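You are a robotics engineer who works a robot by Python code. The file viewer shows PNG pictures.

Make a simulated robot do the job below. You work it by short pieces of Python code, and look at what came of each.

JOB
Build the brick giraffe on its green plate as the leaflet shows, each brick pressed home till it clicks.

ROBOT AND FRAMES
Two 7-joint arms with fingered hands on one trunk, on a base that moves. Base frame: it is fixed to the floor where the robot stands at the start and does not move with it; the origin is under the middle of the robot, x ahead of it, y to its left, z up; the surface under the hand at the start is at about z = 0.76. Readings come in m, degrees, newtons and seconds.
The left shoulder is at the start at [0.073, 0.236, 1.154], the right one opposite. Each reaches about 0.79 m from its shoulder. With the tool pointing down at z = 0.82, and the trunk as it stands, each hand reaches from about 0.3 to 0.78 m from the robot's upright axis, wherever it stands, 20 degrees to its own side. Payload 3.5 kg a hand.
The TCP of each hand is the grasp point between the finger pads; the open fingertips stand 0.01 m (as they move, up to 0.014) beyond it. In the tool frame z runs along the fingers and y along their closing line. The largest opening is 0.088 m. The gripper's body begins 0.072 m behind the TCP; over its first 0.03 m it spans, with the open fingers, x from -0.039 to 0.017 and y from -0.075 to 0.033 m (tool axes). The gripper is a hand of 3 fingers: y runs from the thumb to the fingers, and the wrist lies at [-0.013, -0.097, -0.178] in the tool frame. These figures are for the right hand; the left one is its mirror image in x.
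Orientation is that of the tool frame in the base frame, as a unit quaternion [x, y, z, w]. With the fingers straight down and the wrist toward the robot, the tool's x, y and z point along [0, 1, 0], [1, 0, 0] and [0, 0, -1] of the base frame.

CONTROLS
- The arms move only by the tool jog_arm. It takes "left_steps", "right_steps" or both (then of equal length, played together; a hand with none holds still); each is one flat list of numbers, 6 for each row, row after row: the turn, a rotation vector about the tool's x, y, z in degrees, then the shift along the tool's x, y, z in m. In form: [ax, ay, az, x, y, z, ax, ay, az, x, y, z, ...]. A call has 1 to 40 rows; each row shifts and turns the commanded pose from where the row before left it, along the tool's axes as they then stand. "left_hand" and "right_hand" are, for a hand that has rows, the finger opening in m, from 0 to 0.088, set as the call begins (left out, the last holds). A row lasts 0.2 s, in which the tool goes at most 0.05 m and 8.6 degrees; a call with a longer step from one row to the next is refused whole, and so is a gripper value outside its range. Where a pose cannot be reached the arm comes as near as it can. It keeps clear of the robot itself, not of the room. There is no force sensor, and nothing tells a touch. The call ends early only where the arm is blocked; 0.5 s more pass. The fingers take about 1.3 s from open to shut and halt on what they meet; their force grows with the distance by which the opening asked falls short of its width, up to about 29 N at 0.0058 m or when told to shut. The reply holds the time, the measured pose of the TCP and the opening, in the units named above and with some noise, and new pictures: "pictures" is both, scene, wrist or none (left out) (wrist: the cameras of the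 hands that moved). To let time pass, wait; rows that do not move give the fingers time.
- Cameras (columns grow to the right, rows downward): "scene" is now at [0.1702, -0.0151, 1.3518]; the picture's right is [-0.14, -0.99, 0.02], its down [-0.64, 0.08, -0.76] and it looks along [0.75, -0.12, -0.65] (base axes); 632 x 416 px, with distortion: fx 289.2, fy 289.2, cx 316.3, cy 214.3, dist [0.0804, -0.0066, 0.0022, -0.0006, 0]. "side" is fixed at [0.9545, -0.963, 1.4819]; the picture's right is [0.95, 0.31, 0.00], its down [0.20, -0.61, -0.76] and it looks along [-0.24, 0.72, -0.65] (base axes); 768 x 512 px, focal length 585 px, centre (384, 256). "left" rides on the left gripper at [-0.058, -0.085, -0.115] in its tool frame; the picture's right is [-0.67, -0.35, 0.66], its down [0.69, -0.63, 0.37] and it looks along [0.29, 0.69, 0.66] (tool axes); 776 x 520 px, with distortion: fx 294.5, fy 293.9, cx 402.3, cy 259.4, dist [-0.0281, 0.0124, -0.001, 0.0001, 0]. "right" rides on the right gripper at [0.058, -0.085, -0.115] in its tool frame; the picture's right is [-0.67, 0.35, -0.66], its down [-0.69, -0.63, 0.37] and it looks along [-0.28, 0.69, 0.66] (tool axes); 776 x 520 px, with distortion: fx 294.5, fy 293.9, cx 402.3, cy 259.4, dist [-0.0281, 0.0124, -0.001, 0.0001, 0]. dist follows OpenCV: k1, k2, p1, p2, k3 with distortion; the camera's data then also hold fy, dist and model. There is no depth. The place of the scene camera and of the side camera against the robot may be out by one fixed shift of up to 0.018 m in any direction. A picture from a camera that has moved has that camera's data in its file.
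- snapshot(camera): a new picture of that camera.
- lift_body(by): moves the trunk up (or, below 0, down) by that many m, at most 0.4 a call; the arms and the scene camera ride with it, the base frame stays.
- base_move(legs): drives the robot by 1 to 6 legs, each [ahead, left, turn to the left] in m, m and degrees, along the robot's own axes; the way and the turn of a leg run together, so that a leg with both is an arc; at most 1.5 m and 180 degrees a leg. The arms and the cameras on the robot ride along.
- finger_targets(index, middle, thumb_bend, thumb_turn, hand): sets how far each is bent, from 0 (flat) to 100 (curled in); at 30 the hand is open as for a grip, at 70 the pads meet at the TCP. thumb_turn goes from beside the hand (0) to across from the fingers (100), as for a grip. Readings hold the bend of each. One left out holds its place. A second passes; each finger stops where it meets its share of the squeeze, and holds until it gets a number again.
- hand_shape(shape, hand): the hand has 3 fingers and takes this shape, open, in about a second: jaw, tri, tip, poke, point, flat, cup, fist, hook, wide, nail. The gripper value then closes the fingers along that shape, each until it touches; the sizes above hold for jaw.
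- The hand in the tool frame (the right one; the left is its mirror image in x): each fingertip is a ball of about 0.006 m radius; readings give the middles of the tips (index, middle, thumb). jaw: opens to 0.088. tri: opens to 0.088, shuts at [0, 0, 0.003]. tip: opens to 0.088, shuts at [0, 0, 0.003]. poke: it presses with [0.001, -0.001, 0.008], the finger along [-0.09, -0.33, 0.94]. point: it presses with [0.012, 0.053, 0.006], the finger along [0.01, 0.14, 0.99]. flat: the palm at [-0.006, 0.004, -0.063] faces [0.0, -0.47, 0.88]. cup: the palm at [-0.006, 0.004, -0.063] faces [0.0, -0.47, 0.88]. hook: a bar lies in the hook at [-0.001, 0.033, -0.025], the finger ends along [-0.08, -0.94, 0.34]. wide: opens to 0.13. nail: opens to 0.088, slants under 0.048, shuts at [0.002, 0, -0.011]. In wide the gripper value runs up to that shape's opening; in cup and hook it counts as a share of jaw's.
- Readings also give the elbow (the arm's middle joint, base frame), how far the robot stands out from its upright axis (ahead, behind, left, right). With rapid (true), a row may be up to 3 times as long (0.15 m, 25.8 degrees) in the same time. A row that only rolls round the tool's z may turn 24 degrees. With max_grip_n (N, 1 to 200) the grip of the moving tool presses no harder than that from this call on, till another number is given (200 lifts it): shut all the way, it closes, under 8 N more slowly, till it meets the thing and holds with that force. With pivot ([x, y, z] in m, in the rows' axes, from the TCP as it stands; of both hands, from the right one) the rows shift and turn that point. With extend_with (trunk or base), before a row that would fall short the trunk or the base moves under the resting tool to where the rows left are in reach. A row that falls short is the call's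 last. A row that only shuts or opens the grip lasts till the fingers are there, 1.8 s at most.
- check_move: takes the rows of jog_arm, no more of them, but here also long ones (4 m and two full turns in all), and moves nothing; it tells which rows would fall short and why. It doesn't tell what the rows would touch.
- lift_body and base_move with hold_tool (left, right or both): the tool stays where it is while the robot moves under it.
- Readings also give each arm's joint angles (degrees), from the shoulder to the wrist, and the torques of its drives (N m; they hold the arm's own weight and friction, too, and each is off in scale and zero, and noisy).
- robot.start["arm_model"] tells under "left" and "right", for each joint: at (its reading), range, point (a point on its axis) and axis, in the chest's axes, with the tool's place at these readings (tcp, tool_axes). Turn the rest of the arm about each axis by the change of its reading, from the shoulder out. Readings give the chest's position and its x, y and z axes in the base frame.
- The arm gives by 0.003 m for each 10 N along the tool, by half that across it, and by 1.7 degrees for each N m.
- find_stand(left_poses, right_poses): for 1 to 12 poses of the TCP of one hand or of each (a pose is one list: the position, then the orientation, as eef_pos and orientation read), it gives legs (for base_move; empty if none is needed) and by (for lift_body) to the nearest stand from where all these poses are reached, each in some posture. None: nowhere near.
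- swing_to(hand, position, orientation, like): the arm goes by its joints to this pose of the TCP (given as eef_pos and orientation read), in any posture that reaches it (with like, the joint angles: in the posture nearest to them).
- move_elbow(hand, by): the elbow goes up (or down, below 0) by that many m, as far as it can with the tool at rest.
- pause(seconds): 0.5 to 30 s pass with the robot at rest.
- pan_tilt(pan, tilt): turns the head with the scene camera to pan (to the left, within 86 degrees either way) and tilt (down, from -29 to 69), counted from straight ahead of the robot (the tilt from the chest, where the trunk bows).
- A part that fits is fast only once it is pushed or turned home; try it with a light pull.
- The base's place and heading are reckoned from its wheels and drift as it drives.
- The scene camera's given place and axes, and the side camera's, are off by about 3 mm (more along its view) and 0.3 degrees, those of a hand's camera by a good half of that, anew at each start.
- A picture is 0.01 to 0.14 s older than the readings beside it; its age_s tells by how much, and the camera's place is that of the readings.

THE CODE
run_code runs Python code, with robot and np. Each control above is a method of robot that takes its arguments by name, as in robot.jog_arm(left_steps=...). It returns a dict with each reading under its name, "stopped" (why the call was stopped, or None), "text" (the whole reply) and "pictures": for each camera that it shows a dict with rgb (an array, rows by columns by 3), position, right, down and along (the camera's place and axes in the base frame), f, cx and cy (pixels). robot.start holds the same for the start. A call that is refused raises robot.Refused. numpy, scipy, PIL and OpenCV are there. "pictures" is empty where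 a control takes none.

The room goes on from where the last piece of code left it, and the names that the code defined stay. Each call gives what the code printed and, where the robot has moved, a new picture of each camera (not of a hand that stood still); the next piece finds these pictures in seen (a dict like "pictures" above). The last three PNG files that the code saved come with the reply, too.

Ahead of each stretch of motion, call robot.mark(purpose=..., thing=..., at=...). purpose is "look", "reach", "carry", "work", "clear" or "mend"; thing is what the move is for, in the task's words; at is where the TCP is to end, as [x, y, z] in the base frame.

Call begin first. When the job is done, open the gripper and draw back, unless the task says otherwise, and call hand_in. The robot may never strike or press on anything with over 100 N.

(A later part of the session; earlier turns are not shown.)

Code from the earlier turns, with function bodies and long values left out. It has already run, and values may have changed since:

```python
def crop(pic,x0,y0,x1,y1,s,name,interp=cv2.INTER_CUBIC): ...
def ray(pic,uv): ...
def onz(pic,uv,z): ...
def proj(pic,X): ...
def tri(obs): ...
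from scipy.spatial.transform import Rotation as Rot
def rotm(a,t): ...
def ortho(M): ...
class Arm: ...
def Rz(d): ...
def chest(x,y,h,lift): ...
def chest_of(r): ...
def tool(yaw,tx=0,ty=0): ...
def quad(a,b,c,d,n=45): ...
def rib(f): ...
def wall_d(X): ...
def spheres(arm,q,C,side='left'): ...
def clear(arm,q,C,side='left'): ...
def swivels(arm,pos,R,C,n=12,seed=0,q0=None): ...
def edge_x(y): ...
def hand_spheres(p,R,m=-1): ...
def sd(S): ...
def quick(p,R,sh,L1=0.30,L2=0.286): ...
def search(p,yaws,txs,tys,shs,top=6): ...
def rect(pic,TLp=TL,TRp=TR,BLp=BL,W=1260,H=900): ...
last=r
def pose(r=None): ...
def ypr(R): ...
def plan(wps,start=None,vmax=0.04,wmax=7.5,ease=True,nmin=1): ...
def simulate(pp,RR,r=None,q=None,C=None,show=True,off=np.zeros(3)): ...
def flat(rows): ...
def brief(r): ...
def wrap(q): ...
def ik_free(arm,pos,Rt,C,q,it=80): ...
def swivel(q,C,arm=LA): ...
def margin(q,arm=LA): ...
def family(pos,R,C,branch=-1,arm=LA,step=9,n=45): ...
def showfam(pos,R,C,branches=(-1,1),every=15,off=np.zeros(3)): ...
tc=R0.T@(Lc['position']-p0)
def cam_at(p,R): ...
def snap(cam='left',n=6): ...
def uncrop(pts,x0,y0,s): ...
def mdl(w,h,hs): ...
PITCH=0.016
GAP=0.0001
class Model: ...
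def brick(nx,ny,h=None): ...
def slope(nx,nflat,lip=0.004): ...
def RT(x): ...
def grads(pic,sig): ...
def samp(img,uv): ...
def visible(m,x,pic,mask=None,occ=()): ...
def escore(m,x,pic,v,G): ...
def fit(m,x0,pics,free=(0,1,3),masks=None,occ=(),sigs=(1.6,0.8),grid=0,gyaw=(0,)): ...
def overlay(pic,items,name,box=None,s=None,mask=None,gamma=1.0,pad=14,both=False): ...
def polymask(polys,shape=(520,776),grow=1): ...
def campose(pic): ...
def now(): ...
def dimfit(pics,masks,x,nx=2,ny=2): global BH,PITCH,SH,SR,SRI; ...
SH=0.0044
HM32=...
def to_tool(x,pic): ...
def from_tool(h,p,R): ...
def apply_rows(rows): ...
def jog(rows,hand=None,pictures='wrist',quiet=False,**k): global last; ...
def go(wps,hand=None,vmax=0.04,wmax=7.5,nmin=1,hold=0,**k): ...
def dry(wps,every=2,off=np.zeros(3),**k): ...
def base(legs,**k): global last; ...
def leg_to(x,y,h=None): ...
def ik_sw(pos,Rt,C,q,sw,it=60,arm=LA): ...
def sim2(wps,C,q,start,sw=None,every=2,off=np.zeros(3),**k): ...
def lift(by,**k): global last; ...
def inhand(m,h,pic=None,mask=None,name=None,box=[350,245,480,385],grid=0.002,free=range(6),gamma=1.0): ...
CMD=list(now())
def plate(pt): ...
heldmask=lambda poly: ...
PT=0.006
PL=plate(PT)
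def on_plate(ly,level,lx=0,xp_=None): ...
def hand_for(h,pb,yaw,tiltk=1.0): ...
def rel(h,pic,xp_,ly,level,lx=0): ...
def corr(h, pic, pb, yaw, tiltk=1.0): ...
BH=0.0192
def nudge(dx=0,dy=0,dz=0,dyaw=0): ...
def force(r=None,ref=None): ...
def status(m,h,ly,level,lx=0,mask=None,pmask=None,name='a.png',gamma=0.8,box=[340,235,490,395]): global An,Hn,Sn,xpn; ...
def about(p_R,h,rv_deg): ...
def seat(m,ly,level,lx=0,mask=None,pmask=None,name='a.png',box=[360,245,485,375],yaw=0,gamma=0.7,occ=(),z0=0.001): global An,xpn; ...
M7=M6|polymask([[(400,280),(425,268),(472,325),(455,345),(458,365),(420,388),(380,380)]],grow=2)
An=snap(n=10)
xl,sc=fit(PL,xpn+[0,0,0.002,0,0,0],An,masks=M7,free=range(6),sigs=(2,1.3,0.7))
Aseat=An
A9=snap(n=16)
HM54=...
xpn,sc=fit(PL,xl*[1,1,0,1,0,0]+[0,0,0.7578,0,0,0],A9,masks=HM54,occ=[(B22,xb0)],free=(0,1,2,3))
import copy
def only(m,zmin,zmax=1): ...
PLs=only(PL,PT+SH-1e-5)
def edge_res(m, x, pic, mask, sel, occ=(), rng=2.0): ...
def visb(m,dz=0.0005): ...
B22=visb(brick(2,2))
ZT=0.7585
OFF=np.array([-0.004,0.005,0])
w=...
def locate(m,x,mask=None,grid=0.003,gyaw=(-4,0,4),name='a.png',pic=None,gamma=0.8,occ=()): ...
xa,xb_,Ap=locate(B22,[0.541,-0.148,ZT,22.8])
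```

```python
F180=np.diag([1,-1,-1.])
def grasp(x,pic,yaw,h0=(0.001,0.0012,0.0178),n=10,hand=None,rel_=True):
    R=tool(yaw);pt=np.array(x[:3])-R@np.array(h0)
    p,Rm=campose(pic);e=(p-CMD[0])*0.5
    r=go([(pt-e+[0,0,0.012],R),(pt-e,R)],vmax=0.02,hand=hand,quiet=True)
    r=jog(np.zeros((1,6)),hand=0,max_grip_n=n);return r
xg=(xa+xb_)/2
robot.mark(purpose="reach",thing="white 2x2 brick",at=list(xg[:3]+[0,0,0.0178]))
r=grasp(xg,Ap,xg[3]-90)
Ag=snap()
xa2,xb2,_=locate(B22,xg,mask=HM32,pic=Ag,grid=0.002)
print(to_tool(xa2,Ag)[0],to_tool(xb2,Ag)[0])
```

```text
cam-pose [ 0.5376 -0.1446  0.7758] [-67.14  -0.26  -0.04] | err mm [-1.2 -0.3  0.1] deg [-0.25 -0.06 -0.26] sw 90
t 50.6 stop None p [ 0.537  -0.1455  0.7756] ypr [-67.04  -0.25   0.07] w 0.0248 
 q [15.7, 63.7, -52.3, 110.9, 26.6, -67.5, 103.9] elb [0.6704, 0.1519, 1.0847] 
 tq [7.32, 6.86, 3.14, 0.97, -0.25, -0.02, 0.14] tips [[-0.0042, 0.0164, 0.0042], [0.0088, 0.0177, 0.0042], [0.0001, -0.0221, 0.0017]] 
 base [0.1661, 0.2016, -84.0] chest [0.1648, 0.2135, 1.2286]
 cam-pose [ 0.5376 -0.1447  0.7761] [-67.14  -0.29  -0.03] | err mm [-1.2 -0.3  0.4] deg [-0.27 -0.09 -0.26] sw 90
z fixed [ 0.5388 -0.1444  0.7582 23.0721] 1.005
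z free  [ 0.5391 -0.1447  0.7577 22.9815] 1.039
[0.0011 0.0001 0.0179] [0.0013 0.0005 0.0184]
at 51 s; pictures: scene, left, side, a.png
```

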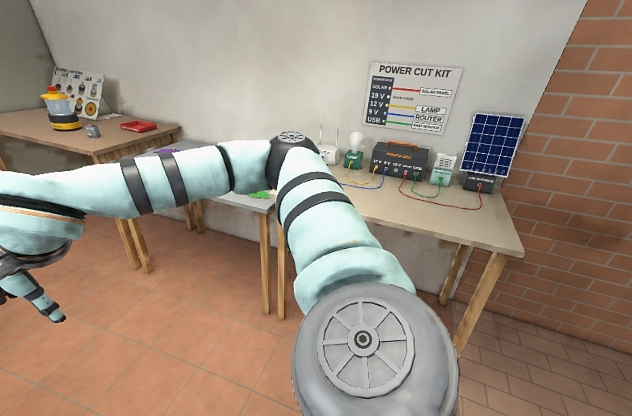

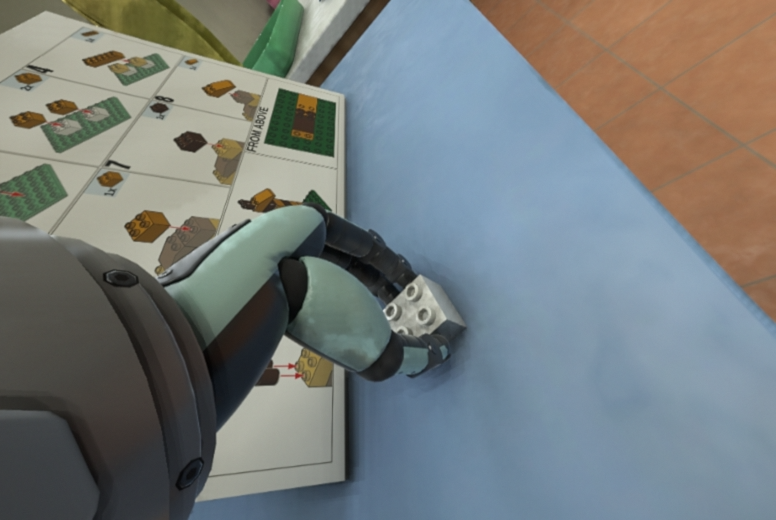

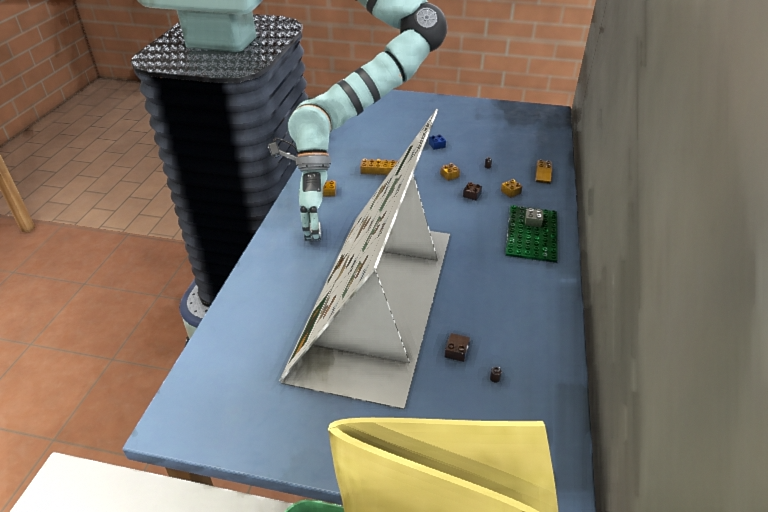

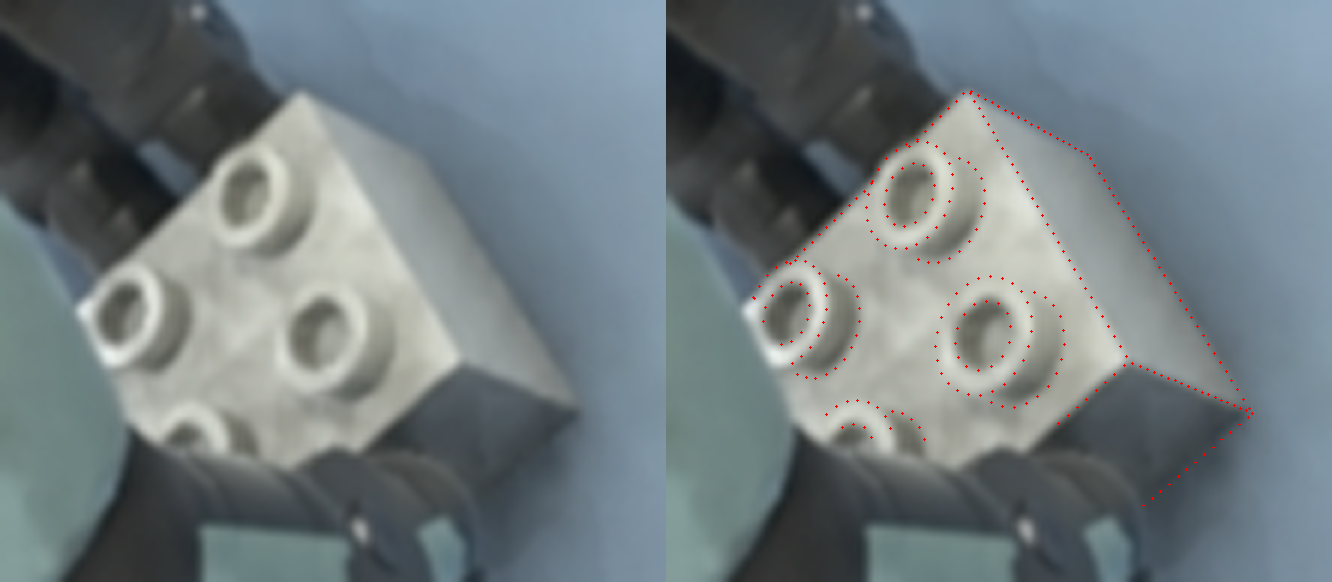

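```python
H=to_tool(xa2,Ag)
xp=xpn.copy();xp[2]=0.7582
pt_,Rt_=hand_for(H,on_plate(-0.032,0)+[0,0,0.0095],xp[3]+90,0);print(pt_,ypr(Rt_))
w=[([0.541,-0.138,0.805],tool(-67)),([0.557,-0.075,0.83],tool(-64)),([0.615,0.03,0.84],tool(-52)),([0.76,0.065,0.84],tool(-25)),([0.90,0.01,0.835],tool(0)),(pt_+[-0.003,0.001,0.018],Rt_),(pt_,Rt_)]
qs=dry(w,off=OFF,every=3)
robot.mark(purpose="carry",thing="white 2x2 brick",at=list(pt_))
r=go(w)
def hover(m,h,ly,level,lx=0,mask=None,pmask=None,occ=(),name='a.png',box=[345,235,495,385],gamma=0.7,ref=None):
    global xpn,An,Hn
    An=snap(n=10);mk_=HM32 if mask is None else mask
    xb=from_tool(h,*campose(An))
    xpn,sc=fit(ref or PL,xpn,An,masks=M7 if pmask is None else pmask,free=(0,1,2,3),occ=list(occ)+[(m,xb)],sigs=(1.8,1.0,0.7));print('plate',xpn[:4],'%.3f'%sc)
    h6=inhand(m,h,An,mask=mk_);rel(h6,An,xpn,ly,level,lx)
    x,sc=fit(m,from_tool(h6,*campose(An))+np.r_[0,0,0,0,0,0],An,masks=mk_,free=(0,1,3,4,5),sigs=(0.7,))
    # slide along the line of sight to the in-hand depth known from the grasp
    cdir=(h6[0]-tc)/(h6[0]-tc)[2];Hn=(h6[0]+cdir*(h[0][2]-h6[0][2]),h6[1])
    print('depth from grasp: inhand',np.round(Hn[0]*1e3,2),end=' ');o=rel(Hn,An,xpn,ly,level,lx)
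    t=np.array(last['left_fingertips']);print('finger mid + 2.45:',round(((t[0,1]+t[1,1])/2+t[2,1])/2*1e3+2.45,2))
    overlay(An,[(m,from_tool(h6,*campose(An)))],name,box=box,both=True,gamma=gamma);return h6
FREE=r
h6=hover(B22,H,-0.032,0,occ=[(B22,np.r_[on_plate(0.032,0),xp[3],0,0])])
```

```text
[ 0.9534 -0.0356  0.7916] [5.0045 0.     0.    ]
[ 0.539 -0.144  0.776] [ 16.  64. -52. 110.  27. -67. 104.] e0.0000 elb [0.67 0.15 1.08] clr [0.053 0.307]
[ 0.557 -0.076  0.83 ] [  5.  78. -47. 128.  28. -72. 113.] e0.0000 elb [0.7  0.2  1.14] clr [0.058 0.273]
[0.61  0.026 0.84 ] [-17.  93. -41. 135.  14. -68. 137.] e0.0000 elb [0.71 0.25 1.23] clr [0.055 0.26 ]
[0.717 0.062 0.84 ] [-26. 103. -37. 124.  16. -57. 155.] e0.0000 elb [0.7  0.24 1.28] clr [0.107 0.264]
[0.832 0.047 0.839] [-17. 100. -37. 102.  40. -48. 141.] e0.0000 elb [0.71 0.23 1.26] clr [0.054 0.151]
[ 0.929 -0.015  0.827] [  8.  82. -40.  67.  65. -57. 112.] e0.0000 elb [0.7  0.19 1.17] clr [0.054 0.059]
[ 0.953 -0.036  0.792] [ 19.  70. -41.  45.  63. -54. 101.] e0.0000 elb [0.69 0.15 1.12] clr [0.059 0.037]
17 ['every row is in reach', 'left fingertips at the last pose, as now bent (base frame): [[0.97, -0.041, 0.788], [0.97, -0.027, 0.788], [0.931, -0.039, 0.79]]']
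t 54.9 stop None p [ 0.9536 -0.0389  0.7898] ypr [ 4.78  0.01 -0.32] w 0.0239 
 q [19.2, 70.1, -43.5, 45.0, 64.3, -52.9, 101.2] elb [0.6869, 0.1439, 1.1246] 
 tq [6.66, 14.04, 2.34, -1.65, -0.24, 0.06, 0.19] tips [[-0.0042, 0.0164, 0.0042], [0.0099, 0.0169, 0.004], [-0.0009, -0.0218, 0.0027]] 
 base [0.166, 0.2016, -84.0] chest [0.1661, 0.2135, 1.2319]
 cam-pose [ 0.9533 -0.0383  0.7926] [ 4.75 -0.02 -0.13] | err mm [-0.  -2.7  1. ] deg [-0.13 -0.03 -0.25] sw 71
plate [ 0.9515 -0.0032  0.7591  5.3922] 0.804
inhand [ 0.84 -0.39 18.11] rot [-2.27 -0.46  0.56] score 1.042
offset mm (plate axes) [-1.82 -2.32  9.37] yaw/tilt [91.63  0.59  0.55]
depth from grasp: inhand [ 0.75 -0.52 17.91] offset mm (plate axes) [-1.95 -2.41  9.57] yaw/tilt [91.63  0.59  0.55]
finger mid + 2.45: -0.13
at 55 s; pictures: scene, left, side, a.png
```

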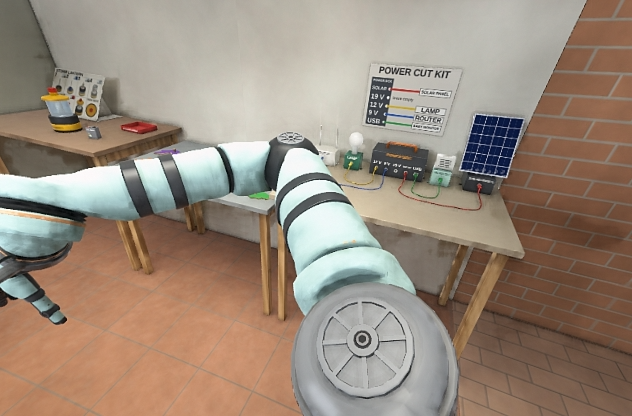

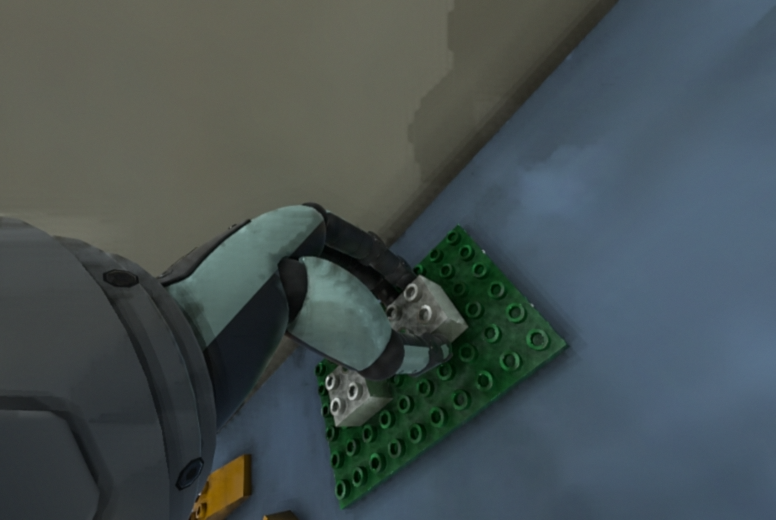

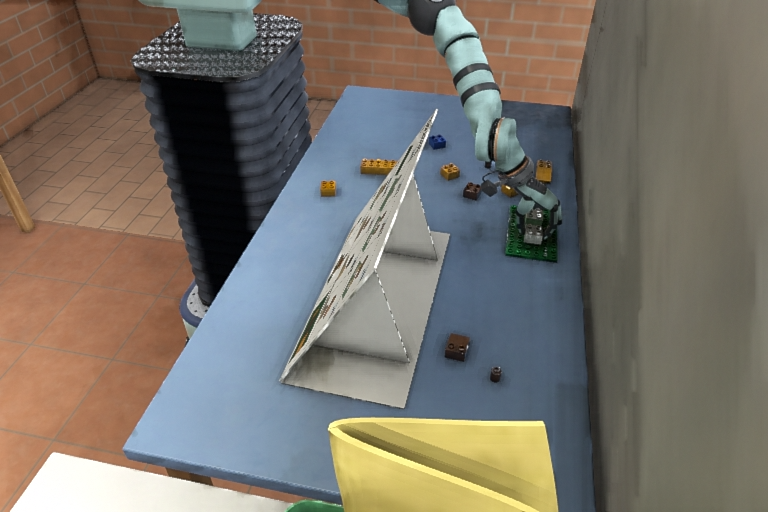

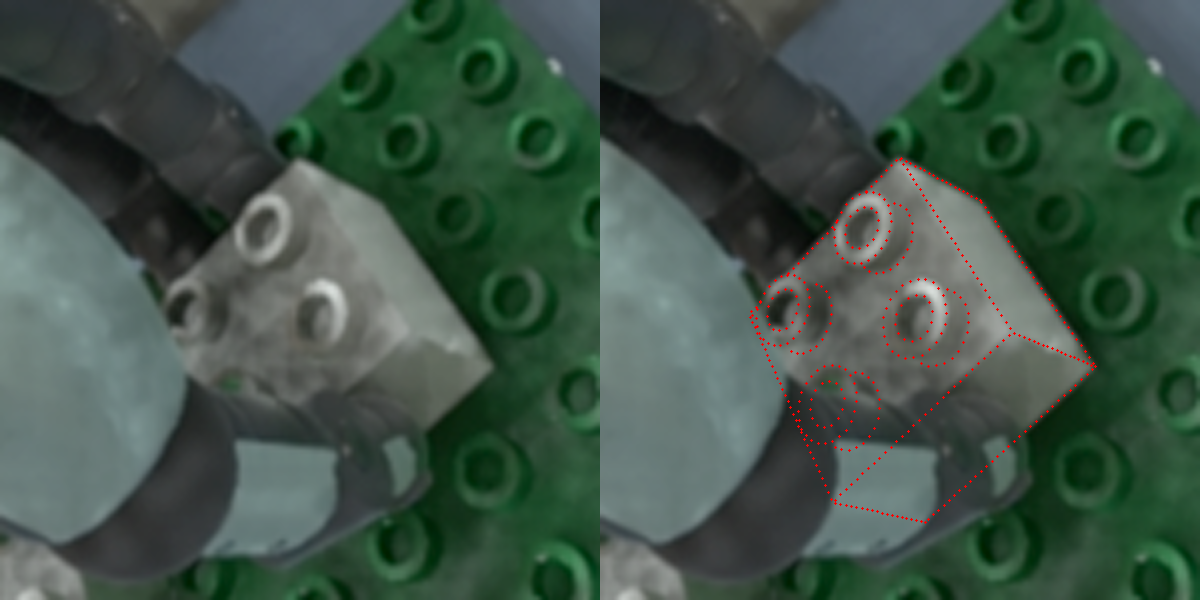

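```python
H=h6
p1,R1=corr(H,An,on_plate(-0.032,0,0,xpn)+[0,0,0.0057],xpn[3]+90,0.5);print((p1-CMD[0])*1e3,ypr(R1))
robot.mark(purpose="carry",thing="white 2x2 brick",at=list(p1))
r=go([(p1,R1)],vmax=0.004,hand=0,max_grip_n=14);FREE=r
W1=[(B22,np.r_[on_plate(0.032,0,0,xpn),xpn[3],0,0])]
h6=hover(B22,H,-0.032,0,occ=W1)
```

```text
[ 1.5017  2.3445 -3.6745] [ 3.3715 -0.2528  0.3698]
t 55.8 stop None p [ 0.9537 -0.0358  0.7869] ypr [ 3.49 -0.41  0.07] w 0.0241 
 q [18.7, 69.9, -43.8, 44.8, 63.3, -51.3, 100.2] elb [0.6827, 0.1449, 1.1208] 
 tq [7.72, 12.85, 2.46, -1.75, -0.15, 0.08, 0.16] tips [[-0.0045, 0.0161, 0.0026], [0.0092, 0.0164, 0.0032], [-0.0009, -0.0218, 0.0027]] 
 base [0.1661, 0.2016, -84.0] chest [0.166, 0.2139, 1.2318]
 cam-pose [ 0.9546 -0.034   0.7875] [ 3.38 -0.53  0.21] | err mm [-0.2 -0.7 -0.4] deg [-0.15 -0.28  0.01] sw 70
plate [ 0.9525 -0.0016  0.758   5.4899] 0.813
inhand [ 1.07 -0.34 18.15] rot [-1.53  0.88  0.14] score 1.022
offset mm (plate axes) [-1.17  0.65  5.36] yaw/tilt [89.43 -1.07 -0.4 ]
depth from grasp: inhand [ 1.05 -0.37 18.11] offset mm (plate axes) [-1.19  0.64  5.4 ] yaw/tilt [89.43 -1.07 -0.4 ]
finger mid + 2.45: -0.32
at 56 s; pictures: scene, left, side, a.png
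```

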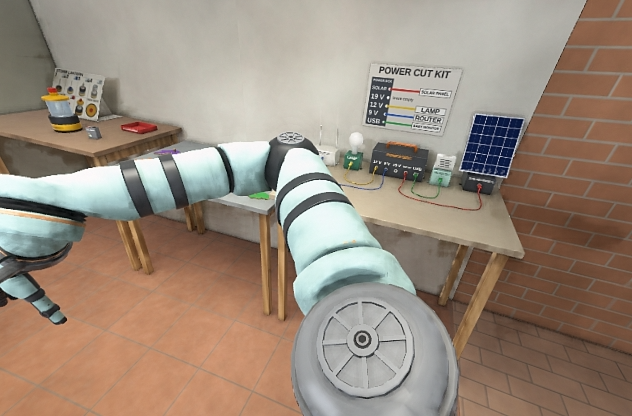

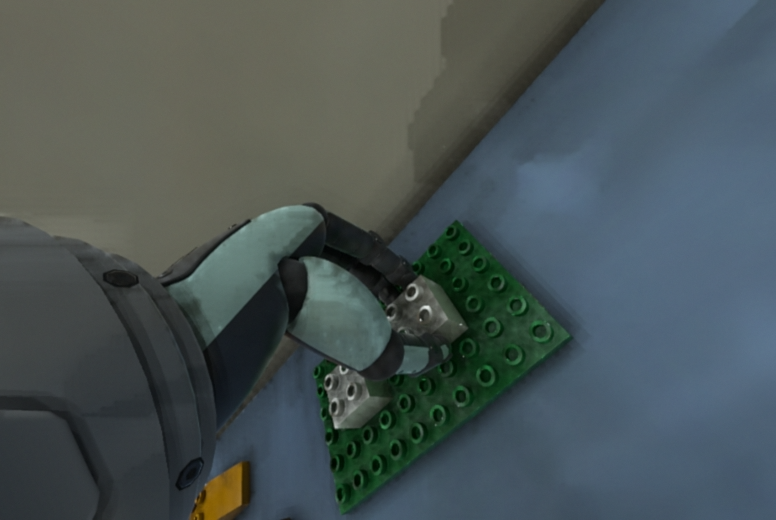

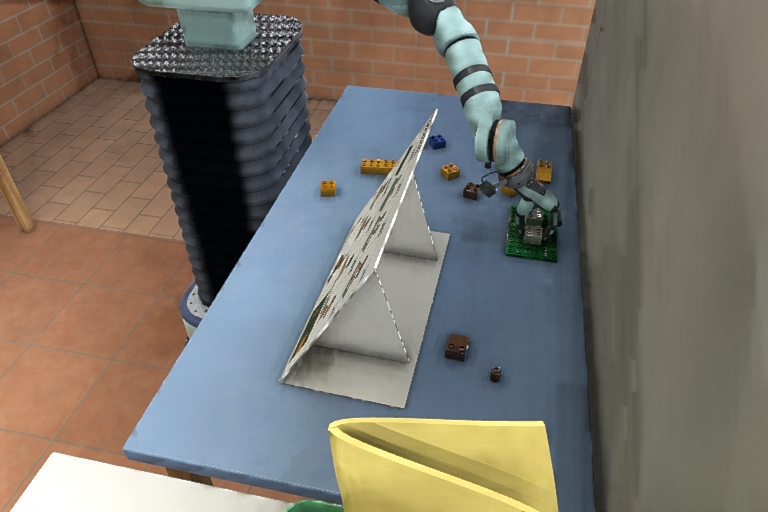

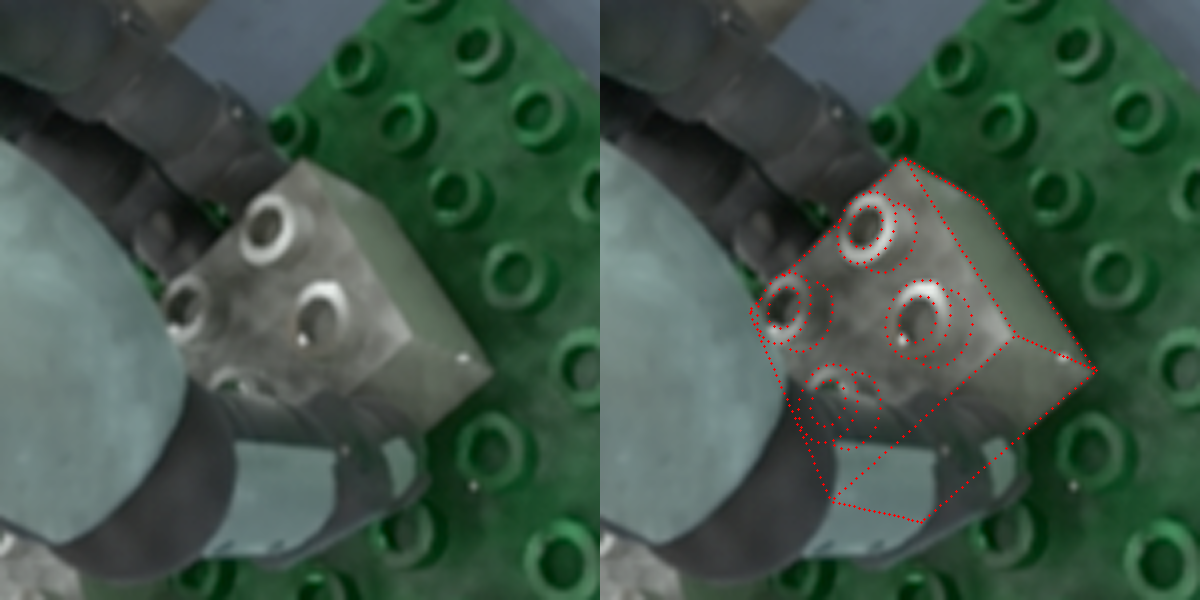

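```python
H=h6
p1,R1=corr(H,An,on_plate(-0.032,0,0,xpn)+[0,0,0.0054],xpn[3]+90,0.6);print((p1-CMD[0])*1e3,ypr(R1))
robot.mark(purpose="work",thing="white 2x2 brick",at=list(p1-[0,0,0.005]))
r=go([(p1,R1),(p1-[0,0,0.005],R1)],vmax=0.0017)
print('force',force(ref=FREE))
h6=hover(B22,H,-0.032,0,occ=W1)
```

```text
[ 1.3552 -0.2958  0.0496] [ 3.9441  0.1781 -0.3626]
t 57.0 stop None p [ 0.9558 -0.0355  0.7852] ypr [ 4.05  0.26 -0.4 ] w 0.0243 
 q [19.4, 68.9, -43.3, 42.3, 64.5, -50.4, 98.0] elb [0.6805, 0.1423, 1.1164] 
 tq [6.2, 9.94, 1.19, -1.17, 0.18, 0.11, 0.04] tips [[-0.0045, 0.0161, 0.0026], [0.0092, 0.0164, 0.0032], [-0.0006, -0.0212, 0.0022]] 
 base [0.1661, 0.2016, -84.0] chest [0.1642, 0.2141, 1.2315]
 cam-pose [ 0.9572 -0.0346  0.7854] [ 4.06  0.15 -0.43] | err mm [ 1.  -1.   2.5] deg [-0.07 -0.03  0.11] sw 71
force [ 0.5465 -0.3314  5.2278]
plate [ 0.9532 -0.0023  0.7572  5.5287] 0.810
inhand [ 1.01 -0.45 17.66] rot [-1.4   0.65  0.03] score 0.954
offset mm (plate axes) [0.35 0.37 4.58] yaw/tilt [89.93 -0.22  0.19]
depth from grasp: inhand [ 1.23 -0.13 18.15] offset mm (plate axes) [0.67 0.58 4.09] yaw/tilt [89.93 -0.22  0.19]
finger mid + 2.45: -0.02
at 57 s; pictures: scene, side, a.png
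```

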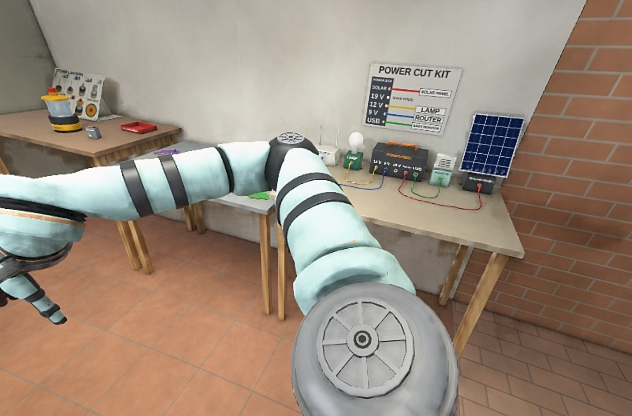

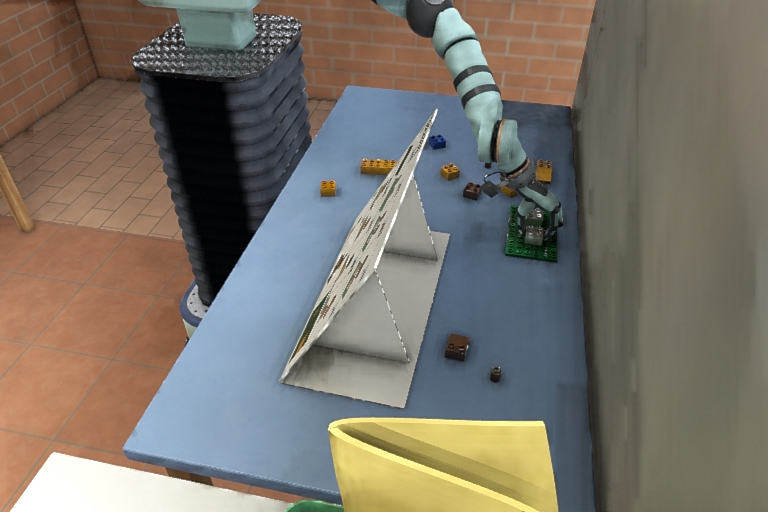

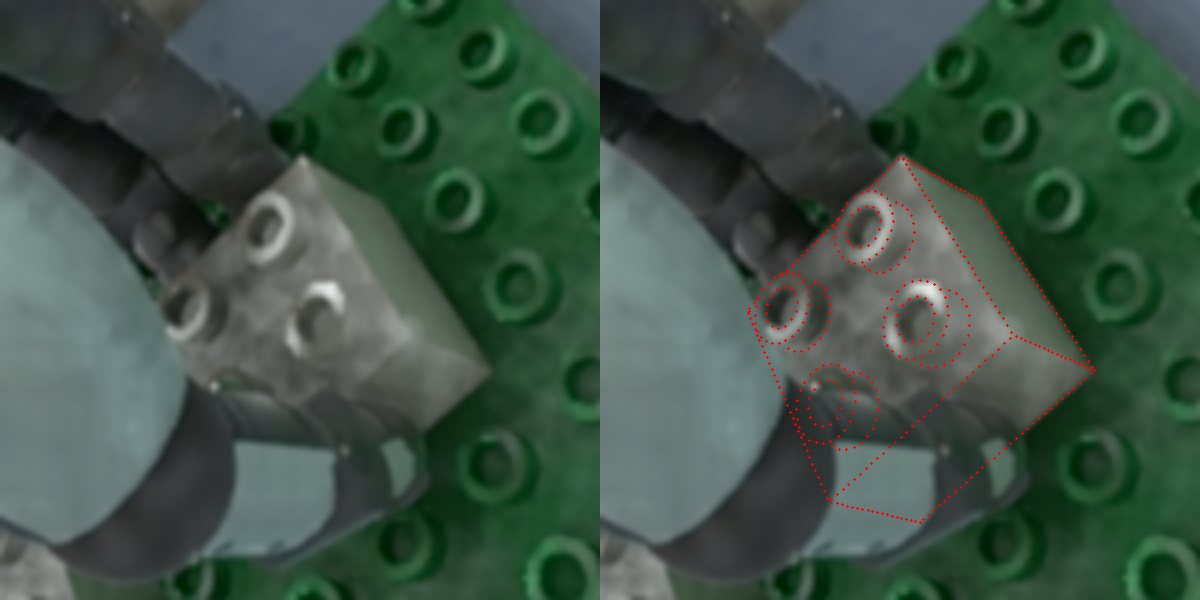

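```python
H=h6
robot.mark(purpose="work",thing="white 2x2 brick",at=list(CMD[0]-[0,0,0.005]))
r=go([nudge(-0.8,-0.7,0),nudge(-0.7,-0.6,-5)],vmax=0.0015,hand=0,max_grip_n=18)
print('force',force(ref=FREE))
h6=hover(B22,H,-0.032,0,occ=W1)
```

```text
t 58.3 stop None p [ 0.9555 -0.0356  0.7829] ypr [ 4.05  0.18 -0.48] w 0.0237 
 q [20.0, 68.1, -43.4, 41.0, 64.3, -50.0, 97.3] elb [0.6818, 0.142, 1.1139] 
 tq [4.84, 8.66, 0.9, -0.79, 0.45, 0.11, 0.12] tips [[-0.0045, 0.0161, 0.0026], [0.0092, 0.0164, 0.0032], [0.0002, -0.0207, 0.0017]] 
 base [0.166, 0.2016, -84.0] chest [0.1645, 0.2132, 1.2318]
 cam-pose [ 0.9556 -0.0347  0.7844] [ 3.96  0.21 -0.44] | err mm [ 0.  -0.4  6.5] deg [-0.08  0.02  0.02] sw 72
force [ 2.3233 -1.6616  6.5208]
plate [ 0.9525 -0.0011  0.7583  5.273 ] 0.795
inhand [ 1.49 -0.59 16.21] rot [-1.61  1.11 -0.07] score 0.985
offset mm (plate axes) [-0.63 -0.33  3.91] yaw/tilt [90.29 -0.68  0.15]
depth from grasp: inhand [ 2.16  0.35 17.66] offset mm (plate axes) [0.32 0.31 2.45] yaw/tilt [90.29 -0.68  0.15]
finger mid + 2.45: 0.23
at 58 s; pictures: scene, side, a.png
```

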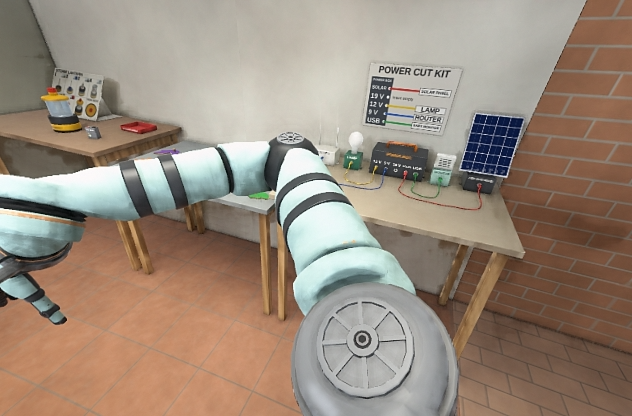

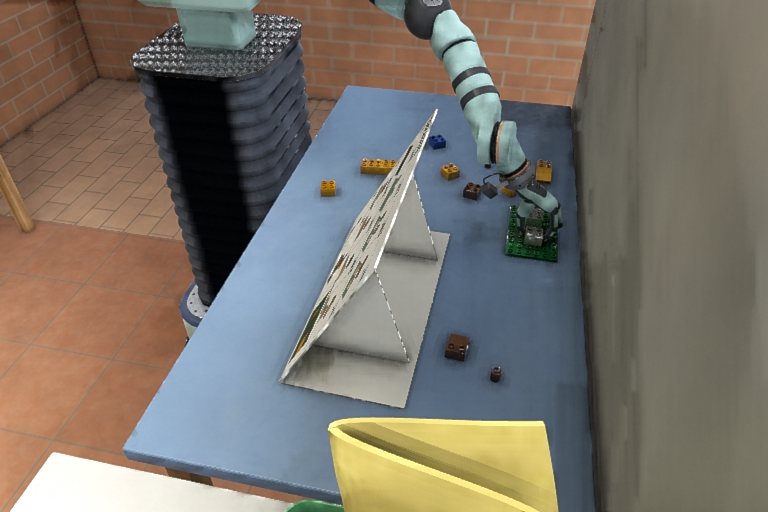

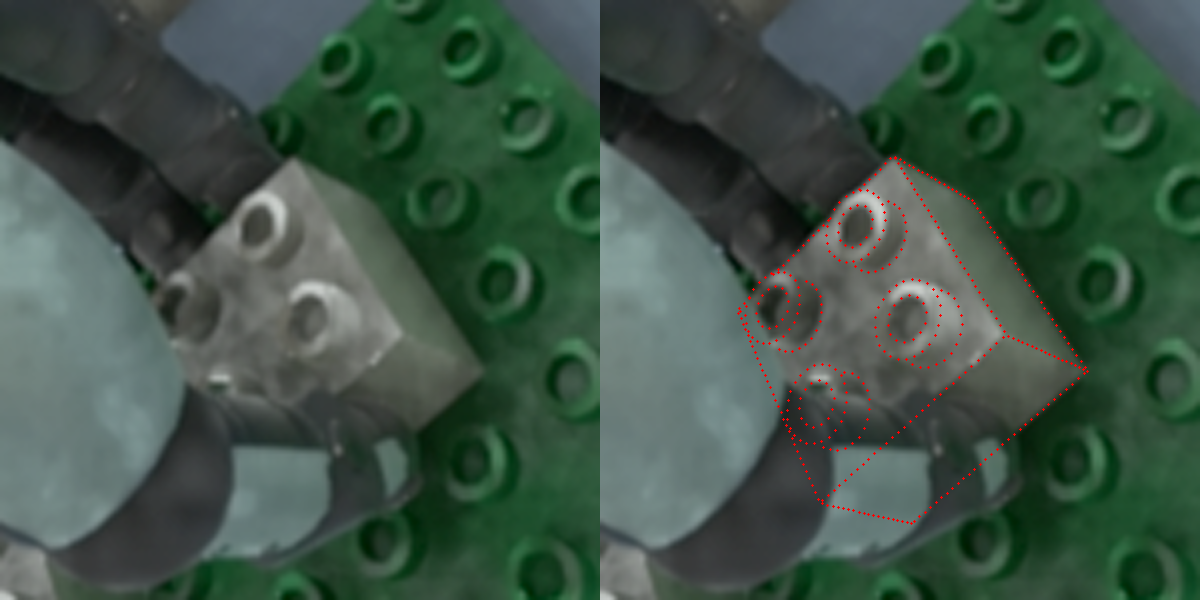

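```python
def seat(m,ly,level,lx=0,mask=None,pmask=None,name='a.png',box=[355,240,490,380],yaw=0,gamma=0.7,occ=(),z0=0.001,free=(0,1,2,3),ref=None):
    global xpn,An
    An=snap(n=10)
    x0=np.r_[on_plate(ly,level,lx,xpn),xpn[3]+yaw,0,0]
    xq,sc=fit(ref or PL,xpn,An,masks=M7 if pmask is None else pmask,free=free,occ=list(occ)+[(m,x0)],sigs=(1.8,1,0.7));print('plate',xq,'%.3f'%sc)
    if len(free)==4:xpn=xq
    R,t=RT(xq);x0=np.r_[on_plate(ly,level,lx,xq),Rot.from_matrix(R@Rz(yaw)).as_euler('ZYX',degrees=True)];mk_=HM32 if mask is None else mask
    for lab,mm,fr in (('top z',only(m,BH-1e-5),(2,)),('z+tilt',m,(2,4,5)),('free',m,range(6))):
        x,sc=fit(mm,x0+[0,0,z0,0,0,0],An,masks=mk_,free=fr,sigs=(1.3,0.7),occ=[]);print(' ',lab,np.round((x-x0)*[1e3,1e3,1e3,1,1,1],2),'%.3f'%sc)
    print('  in hand if seated',np.round(to_tool(x0,An)[0]*1e3,2))
    overlay(An,[(m,x0)],name,box=box,both=True,gamma=gamma);return x0
robot.mark(purpose="work",thing="white 2x2 brick",at=list(CMD[0]-[0,0,0.003]))
r=go([nudge(0.2,0.5,-11)],vmax=0.003,hand=0,max_grip_n=22)
print('force',force(ref=FREE))
x0=seat(B22,-0.032,0,occ=W1)
```

```text
t 59.4 stop None p [ 0.9557 -0.0351  0.7784] ypr [ 4.3   0.1  -0.56] w 0.0221 
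 q [21.2, 66.2, -43.5, 37.4, 64.0, -48.7, 95.2] elb [0.6778, 0.1326, 1.1086] 
 tq [2.84, 0.02, -0.75, 0.4, 1.43, 0.23, -0.11] tips [[-0.0062, 0.016, 0.0036], [0.0089, 0.0163, 0.003], [0.0005, -0.0227, 0.0019]] 
 base [0.1661, 0.2016, -84.0] chest [0.1604, 0.2151, 1.2328]
 cam-pose [ 0.9561 -0.0345  0.7794] [ 4.11 -0.13 -0.54] | err mm [ 0.4 -0.8 12.5] deg [-0.16 -0.32  0.16] sw 73
force [-2.0669  2.8953 25.1872]
plate [ 0.9528 -0.0016  0.7571  5.2991  0.      0.    ] 0.786
  top z [0.   0.   0.11 0.   0.   0.  ] 0.873
  z+tilt [ 0.    0.    0.47  0.   -0.84  0.37] 0.887
  free [-0.63 -0.39  1.16 -0.06 -0.35  0.25] 0.891
  in hand if seated [ 1.25 -0.31 16.37]
at 59 s; pictures: scene, left, side, a.png
```

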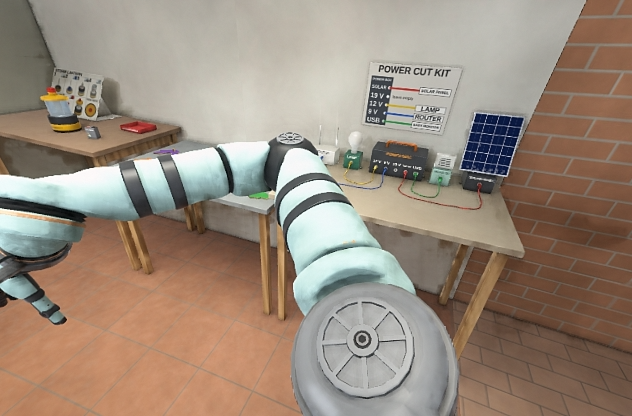

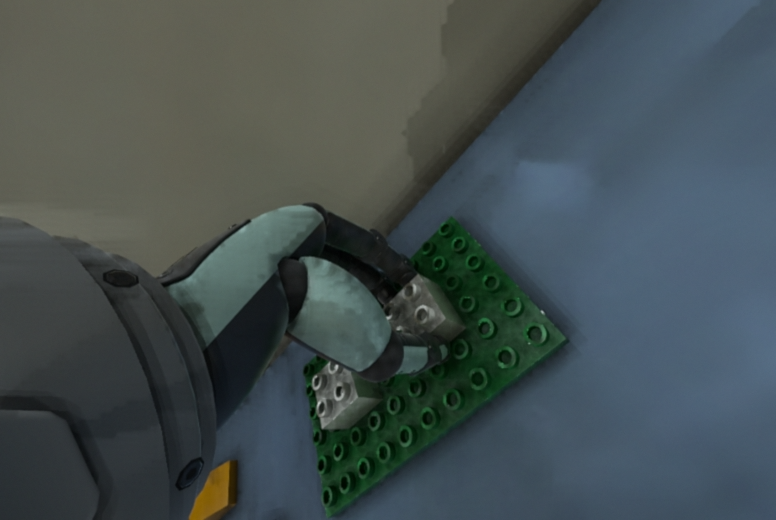

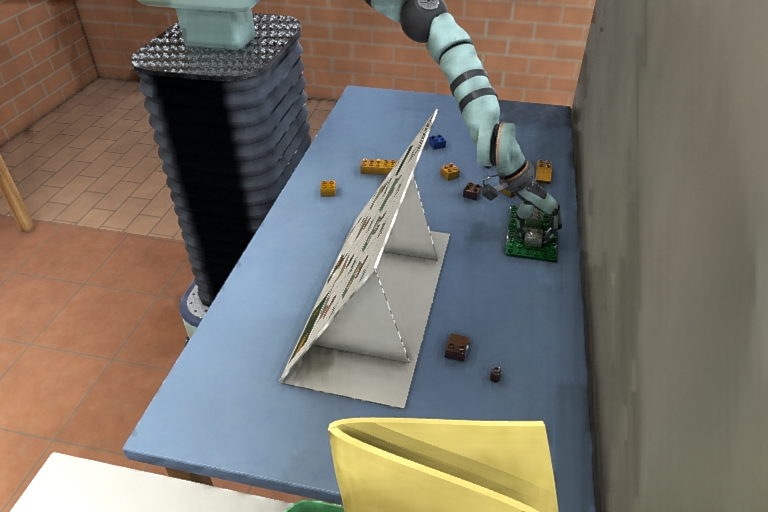

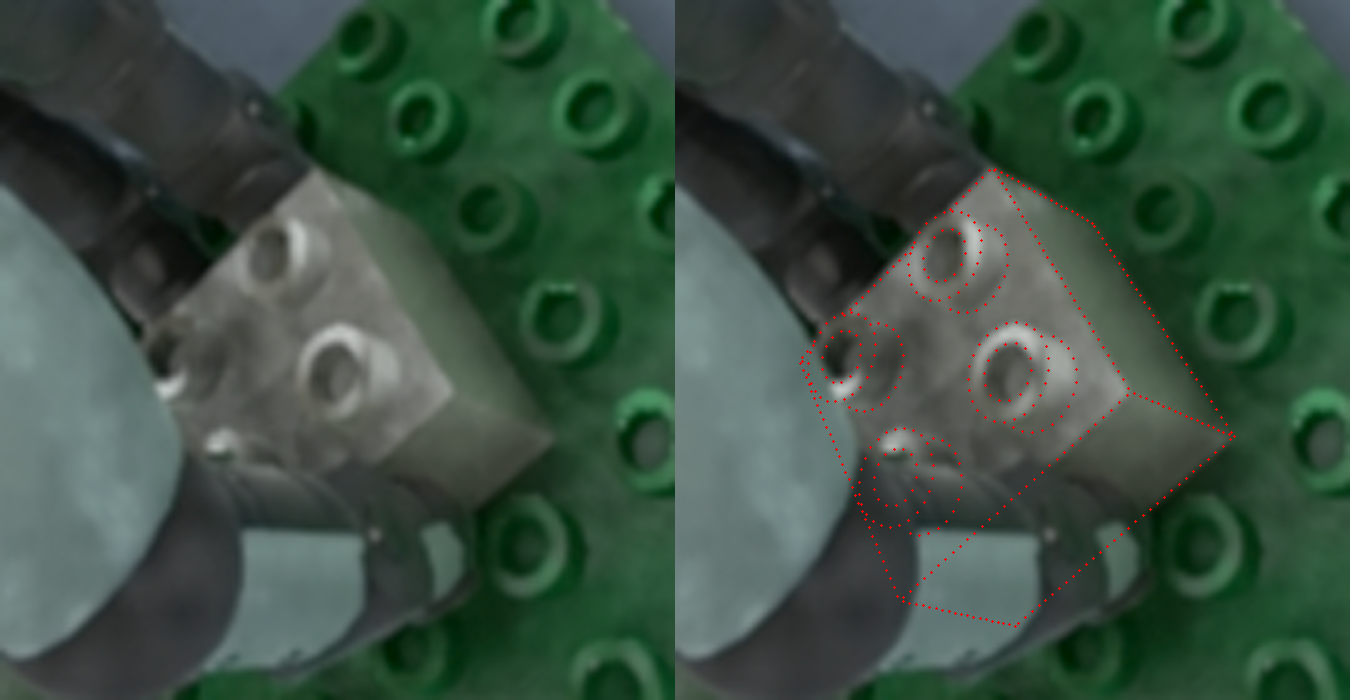

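```python
robot.mark(purpose="work",thing="white 2x2 brick",at=list(CMD[0]+[0,0,0.0165]))
r=go([nudge(0,0,16.5)],vmax=0.008,hand=0,max_grip_n=12)
x0=seat(B22,-0.032,0,occ=W1,free=range(6))
```

```text
t 60.6 stop None p [ 0.9559 -0.0351  0.7835] ypr [ 3.97  0.42 -0.39] w 0.0243 
 q [19.3, 68.6, -43.0, 42.2, 64.2, -50.4, 97.9] elb [0.6806, 0.1427, 1.1143] 
 tq [8.03, 13.19, 2.24, -1.98, -0.14, 0.1, 0.12] tips [[-0.0037, 0.016, 0.0032], [0.0094, 0.0171, 0.0038], [0.0005, -0.0221, 0.003]] 
 base [0.1661, 0.2015, -84.0] chest [0.1659, 0.2129, 1.2324]
 cam-pose [ 0.9562 -0.0339  0.7839] [ 3.95  0.3  -0.27] | err mm [ 0.5 -0.1  0.4] deg [0.08 0.13 0.01] sw 72
plate [ 0.9529 -0.001   0.7573  4.8062  0.31   -2.5968] 0.613
  top z [0.  0.  0.8 0.  0.  0. ] 0.720
  z+tilt [ 0.    0.    1.49  0.   -0.21  2.46] 0.926
  free [-0.09 -0.04  1.58 -0.21 -0.13  2.47] 0.928
  in hand if seated [ 1.38 -0.37 19.16]
at 61 s; pictures: scene, right, left, side, a.png
```

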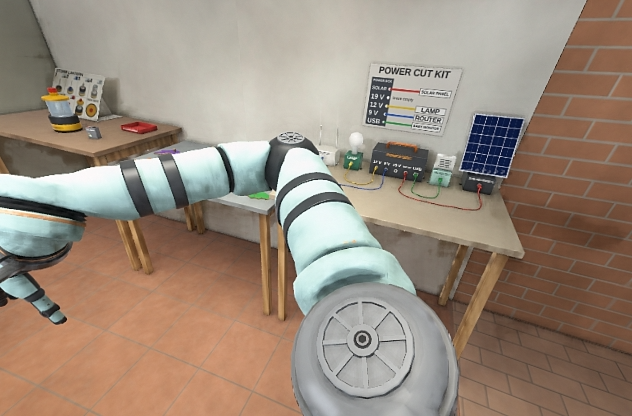

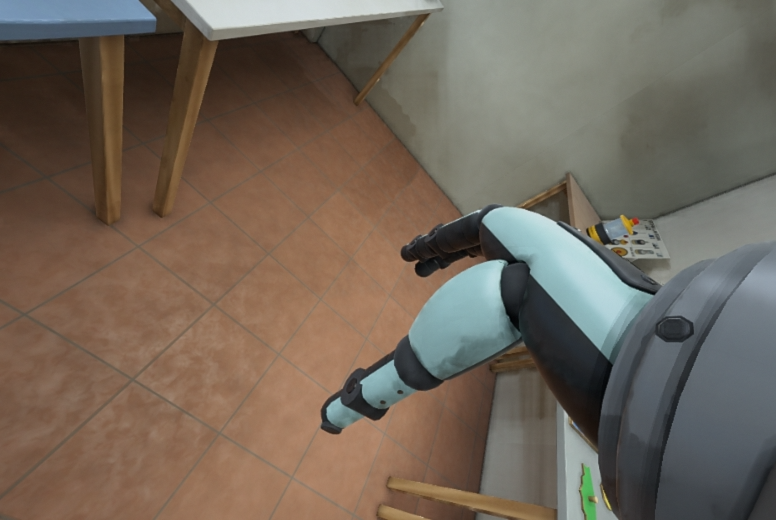

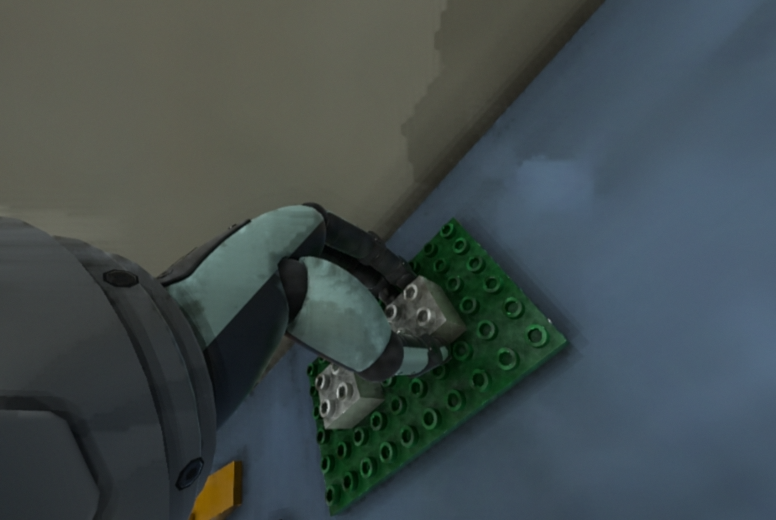

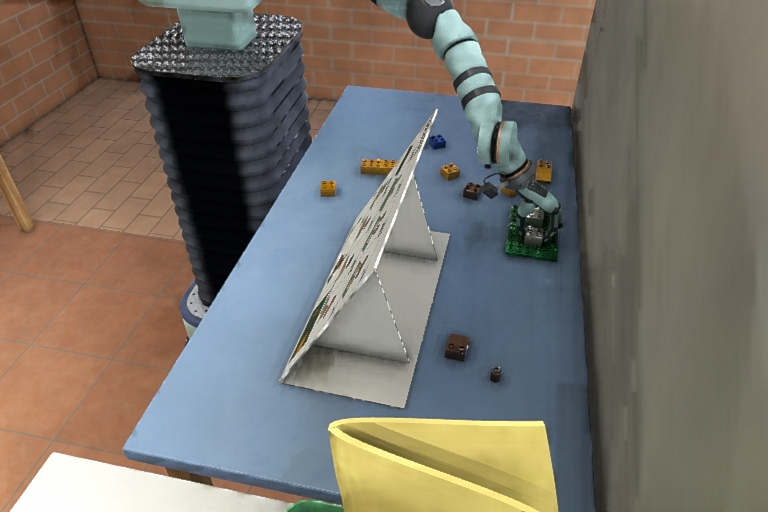

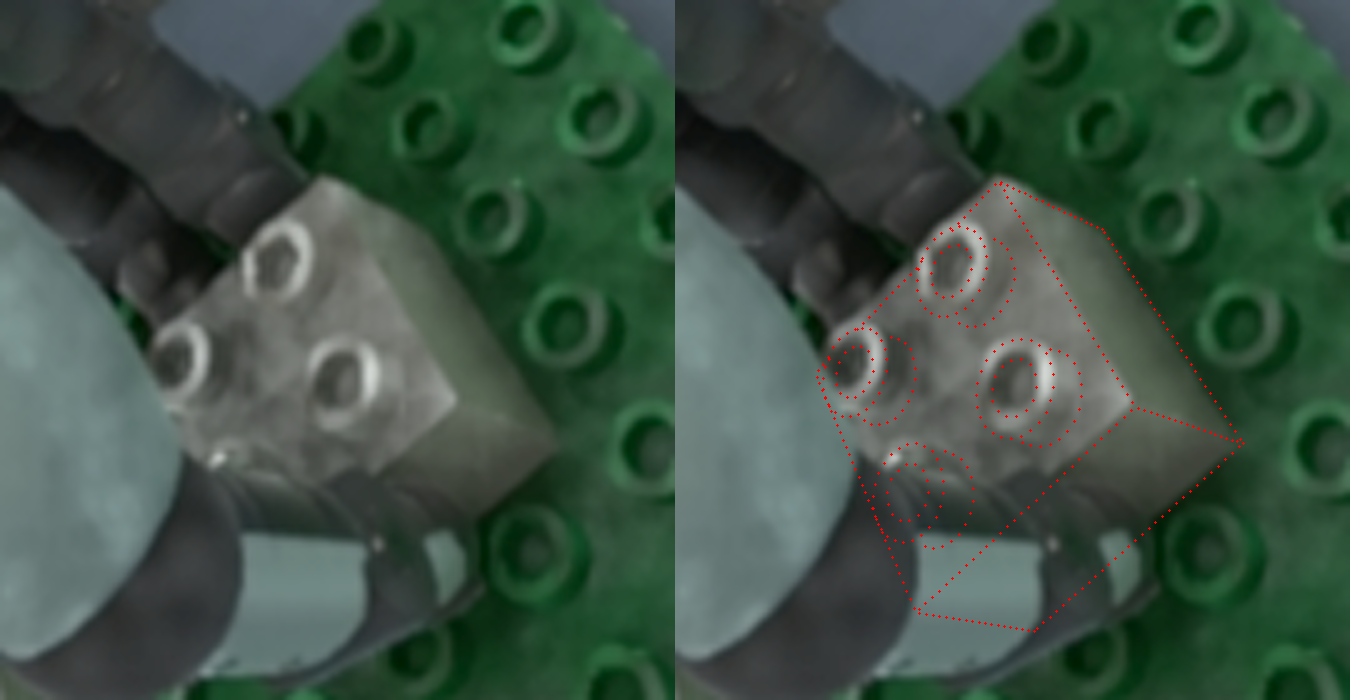

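```python
def pullcheck(m,ly,level,lx=0,mask=None,pmask=None,occ=(),yaw=0,ref=None,pic=None,name='a.png',box=[355,240,490,380]):
    pic=pic or snap(n=10);best=None
    for dz in (0,0.0015,0.003):
        x0=np.r_[on_plate(ly,level,lx,xpn)+[0,0,dz],xpn[3]+yaw,0,0]
        o=fit(ref or PL,xpn+[0,0,dz,0,0,0],pic,masks=M7 if pmask is None else pmask,free=range(6),occ=list(occ)+[(m,x0)],sigs=(1.5,0.7))
        if best is None or o[1]>best[1]:best=o
    xq=best[0];print('plate rose mm %.1f'%((xq[2]-xpn[2])*1e3),xq,'%.3f'%best[1])
    R,t=RT(xq);x0=np.r_[on_plate(ly,level,lx,xq),Rot.from_matrix(R@Rz(yaw)).as_euler('ZYX',degrees=True)];mk_=HM32 if mask is None else mask
    for lab,mm,fr in (('top z',only(m,BH-1e-5),(2,)),('z+tilt',m,(2,4,5))):
        x,sc=fit(mm,x0,pic,masks=mk_,free=fr,sigs=(1.3,0.7));print(' ',lab,np.round((x-x0)*[1e3,1e3,1e3,1,1,1],2),'%.3f'%sc)
    overlay(pic,[(m,x0)],name,box=box,both=True,gamma=0.7);return xq
xq=pullcheck(B22,-0.032,0,occ=W1,pic=An)
```

```text
plate rose mm 2.6 [ 0.9529 -0.0006  0.7597  4.8048  0.3073 -0.3618] 0.774
  top z [0.   0.   0.09 0.   0.   0.  ] 0.931
  z+tilt [ 0.    0.    0.22  0.   -0.04  0.55] 0.926
at 61 s; pictures: a.png
```

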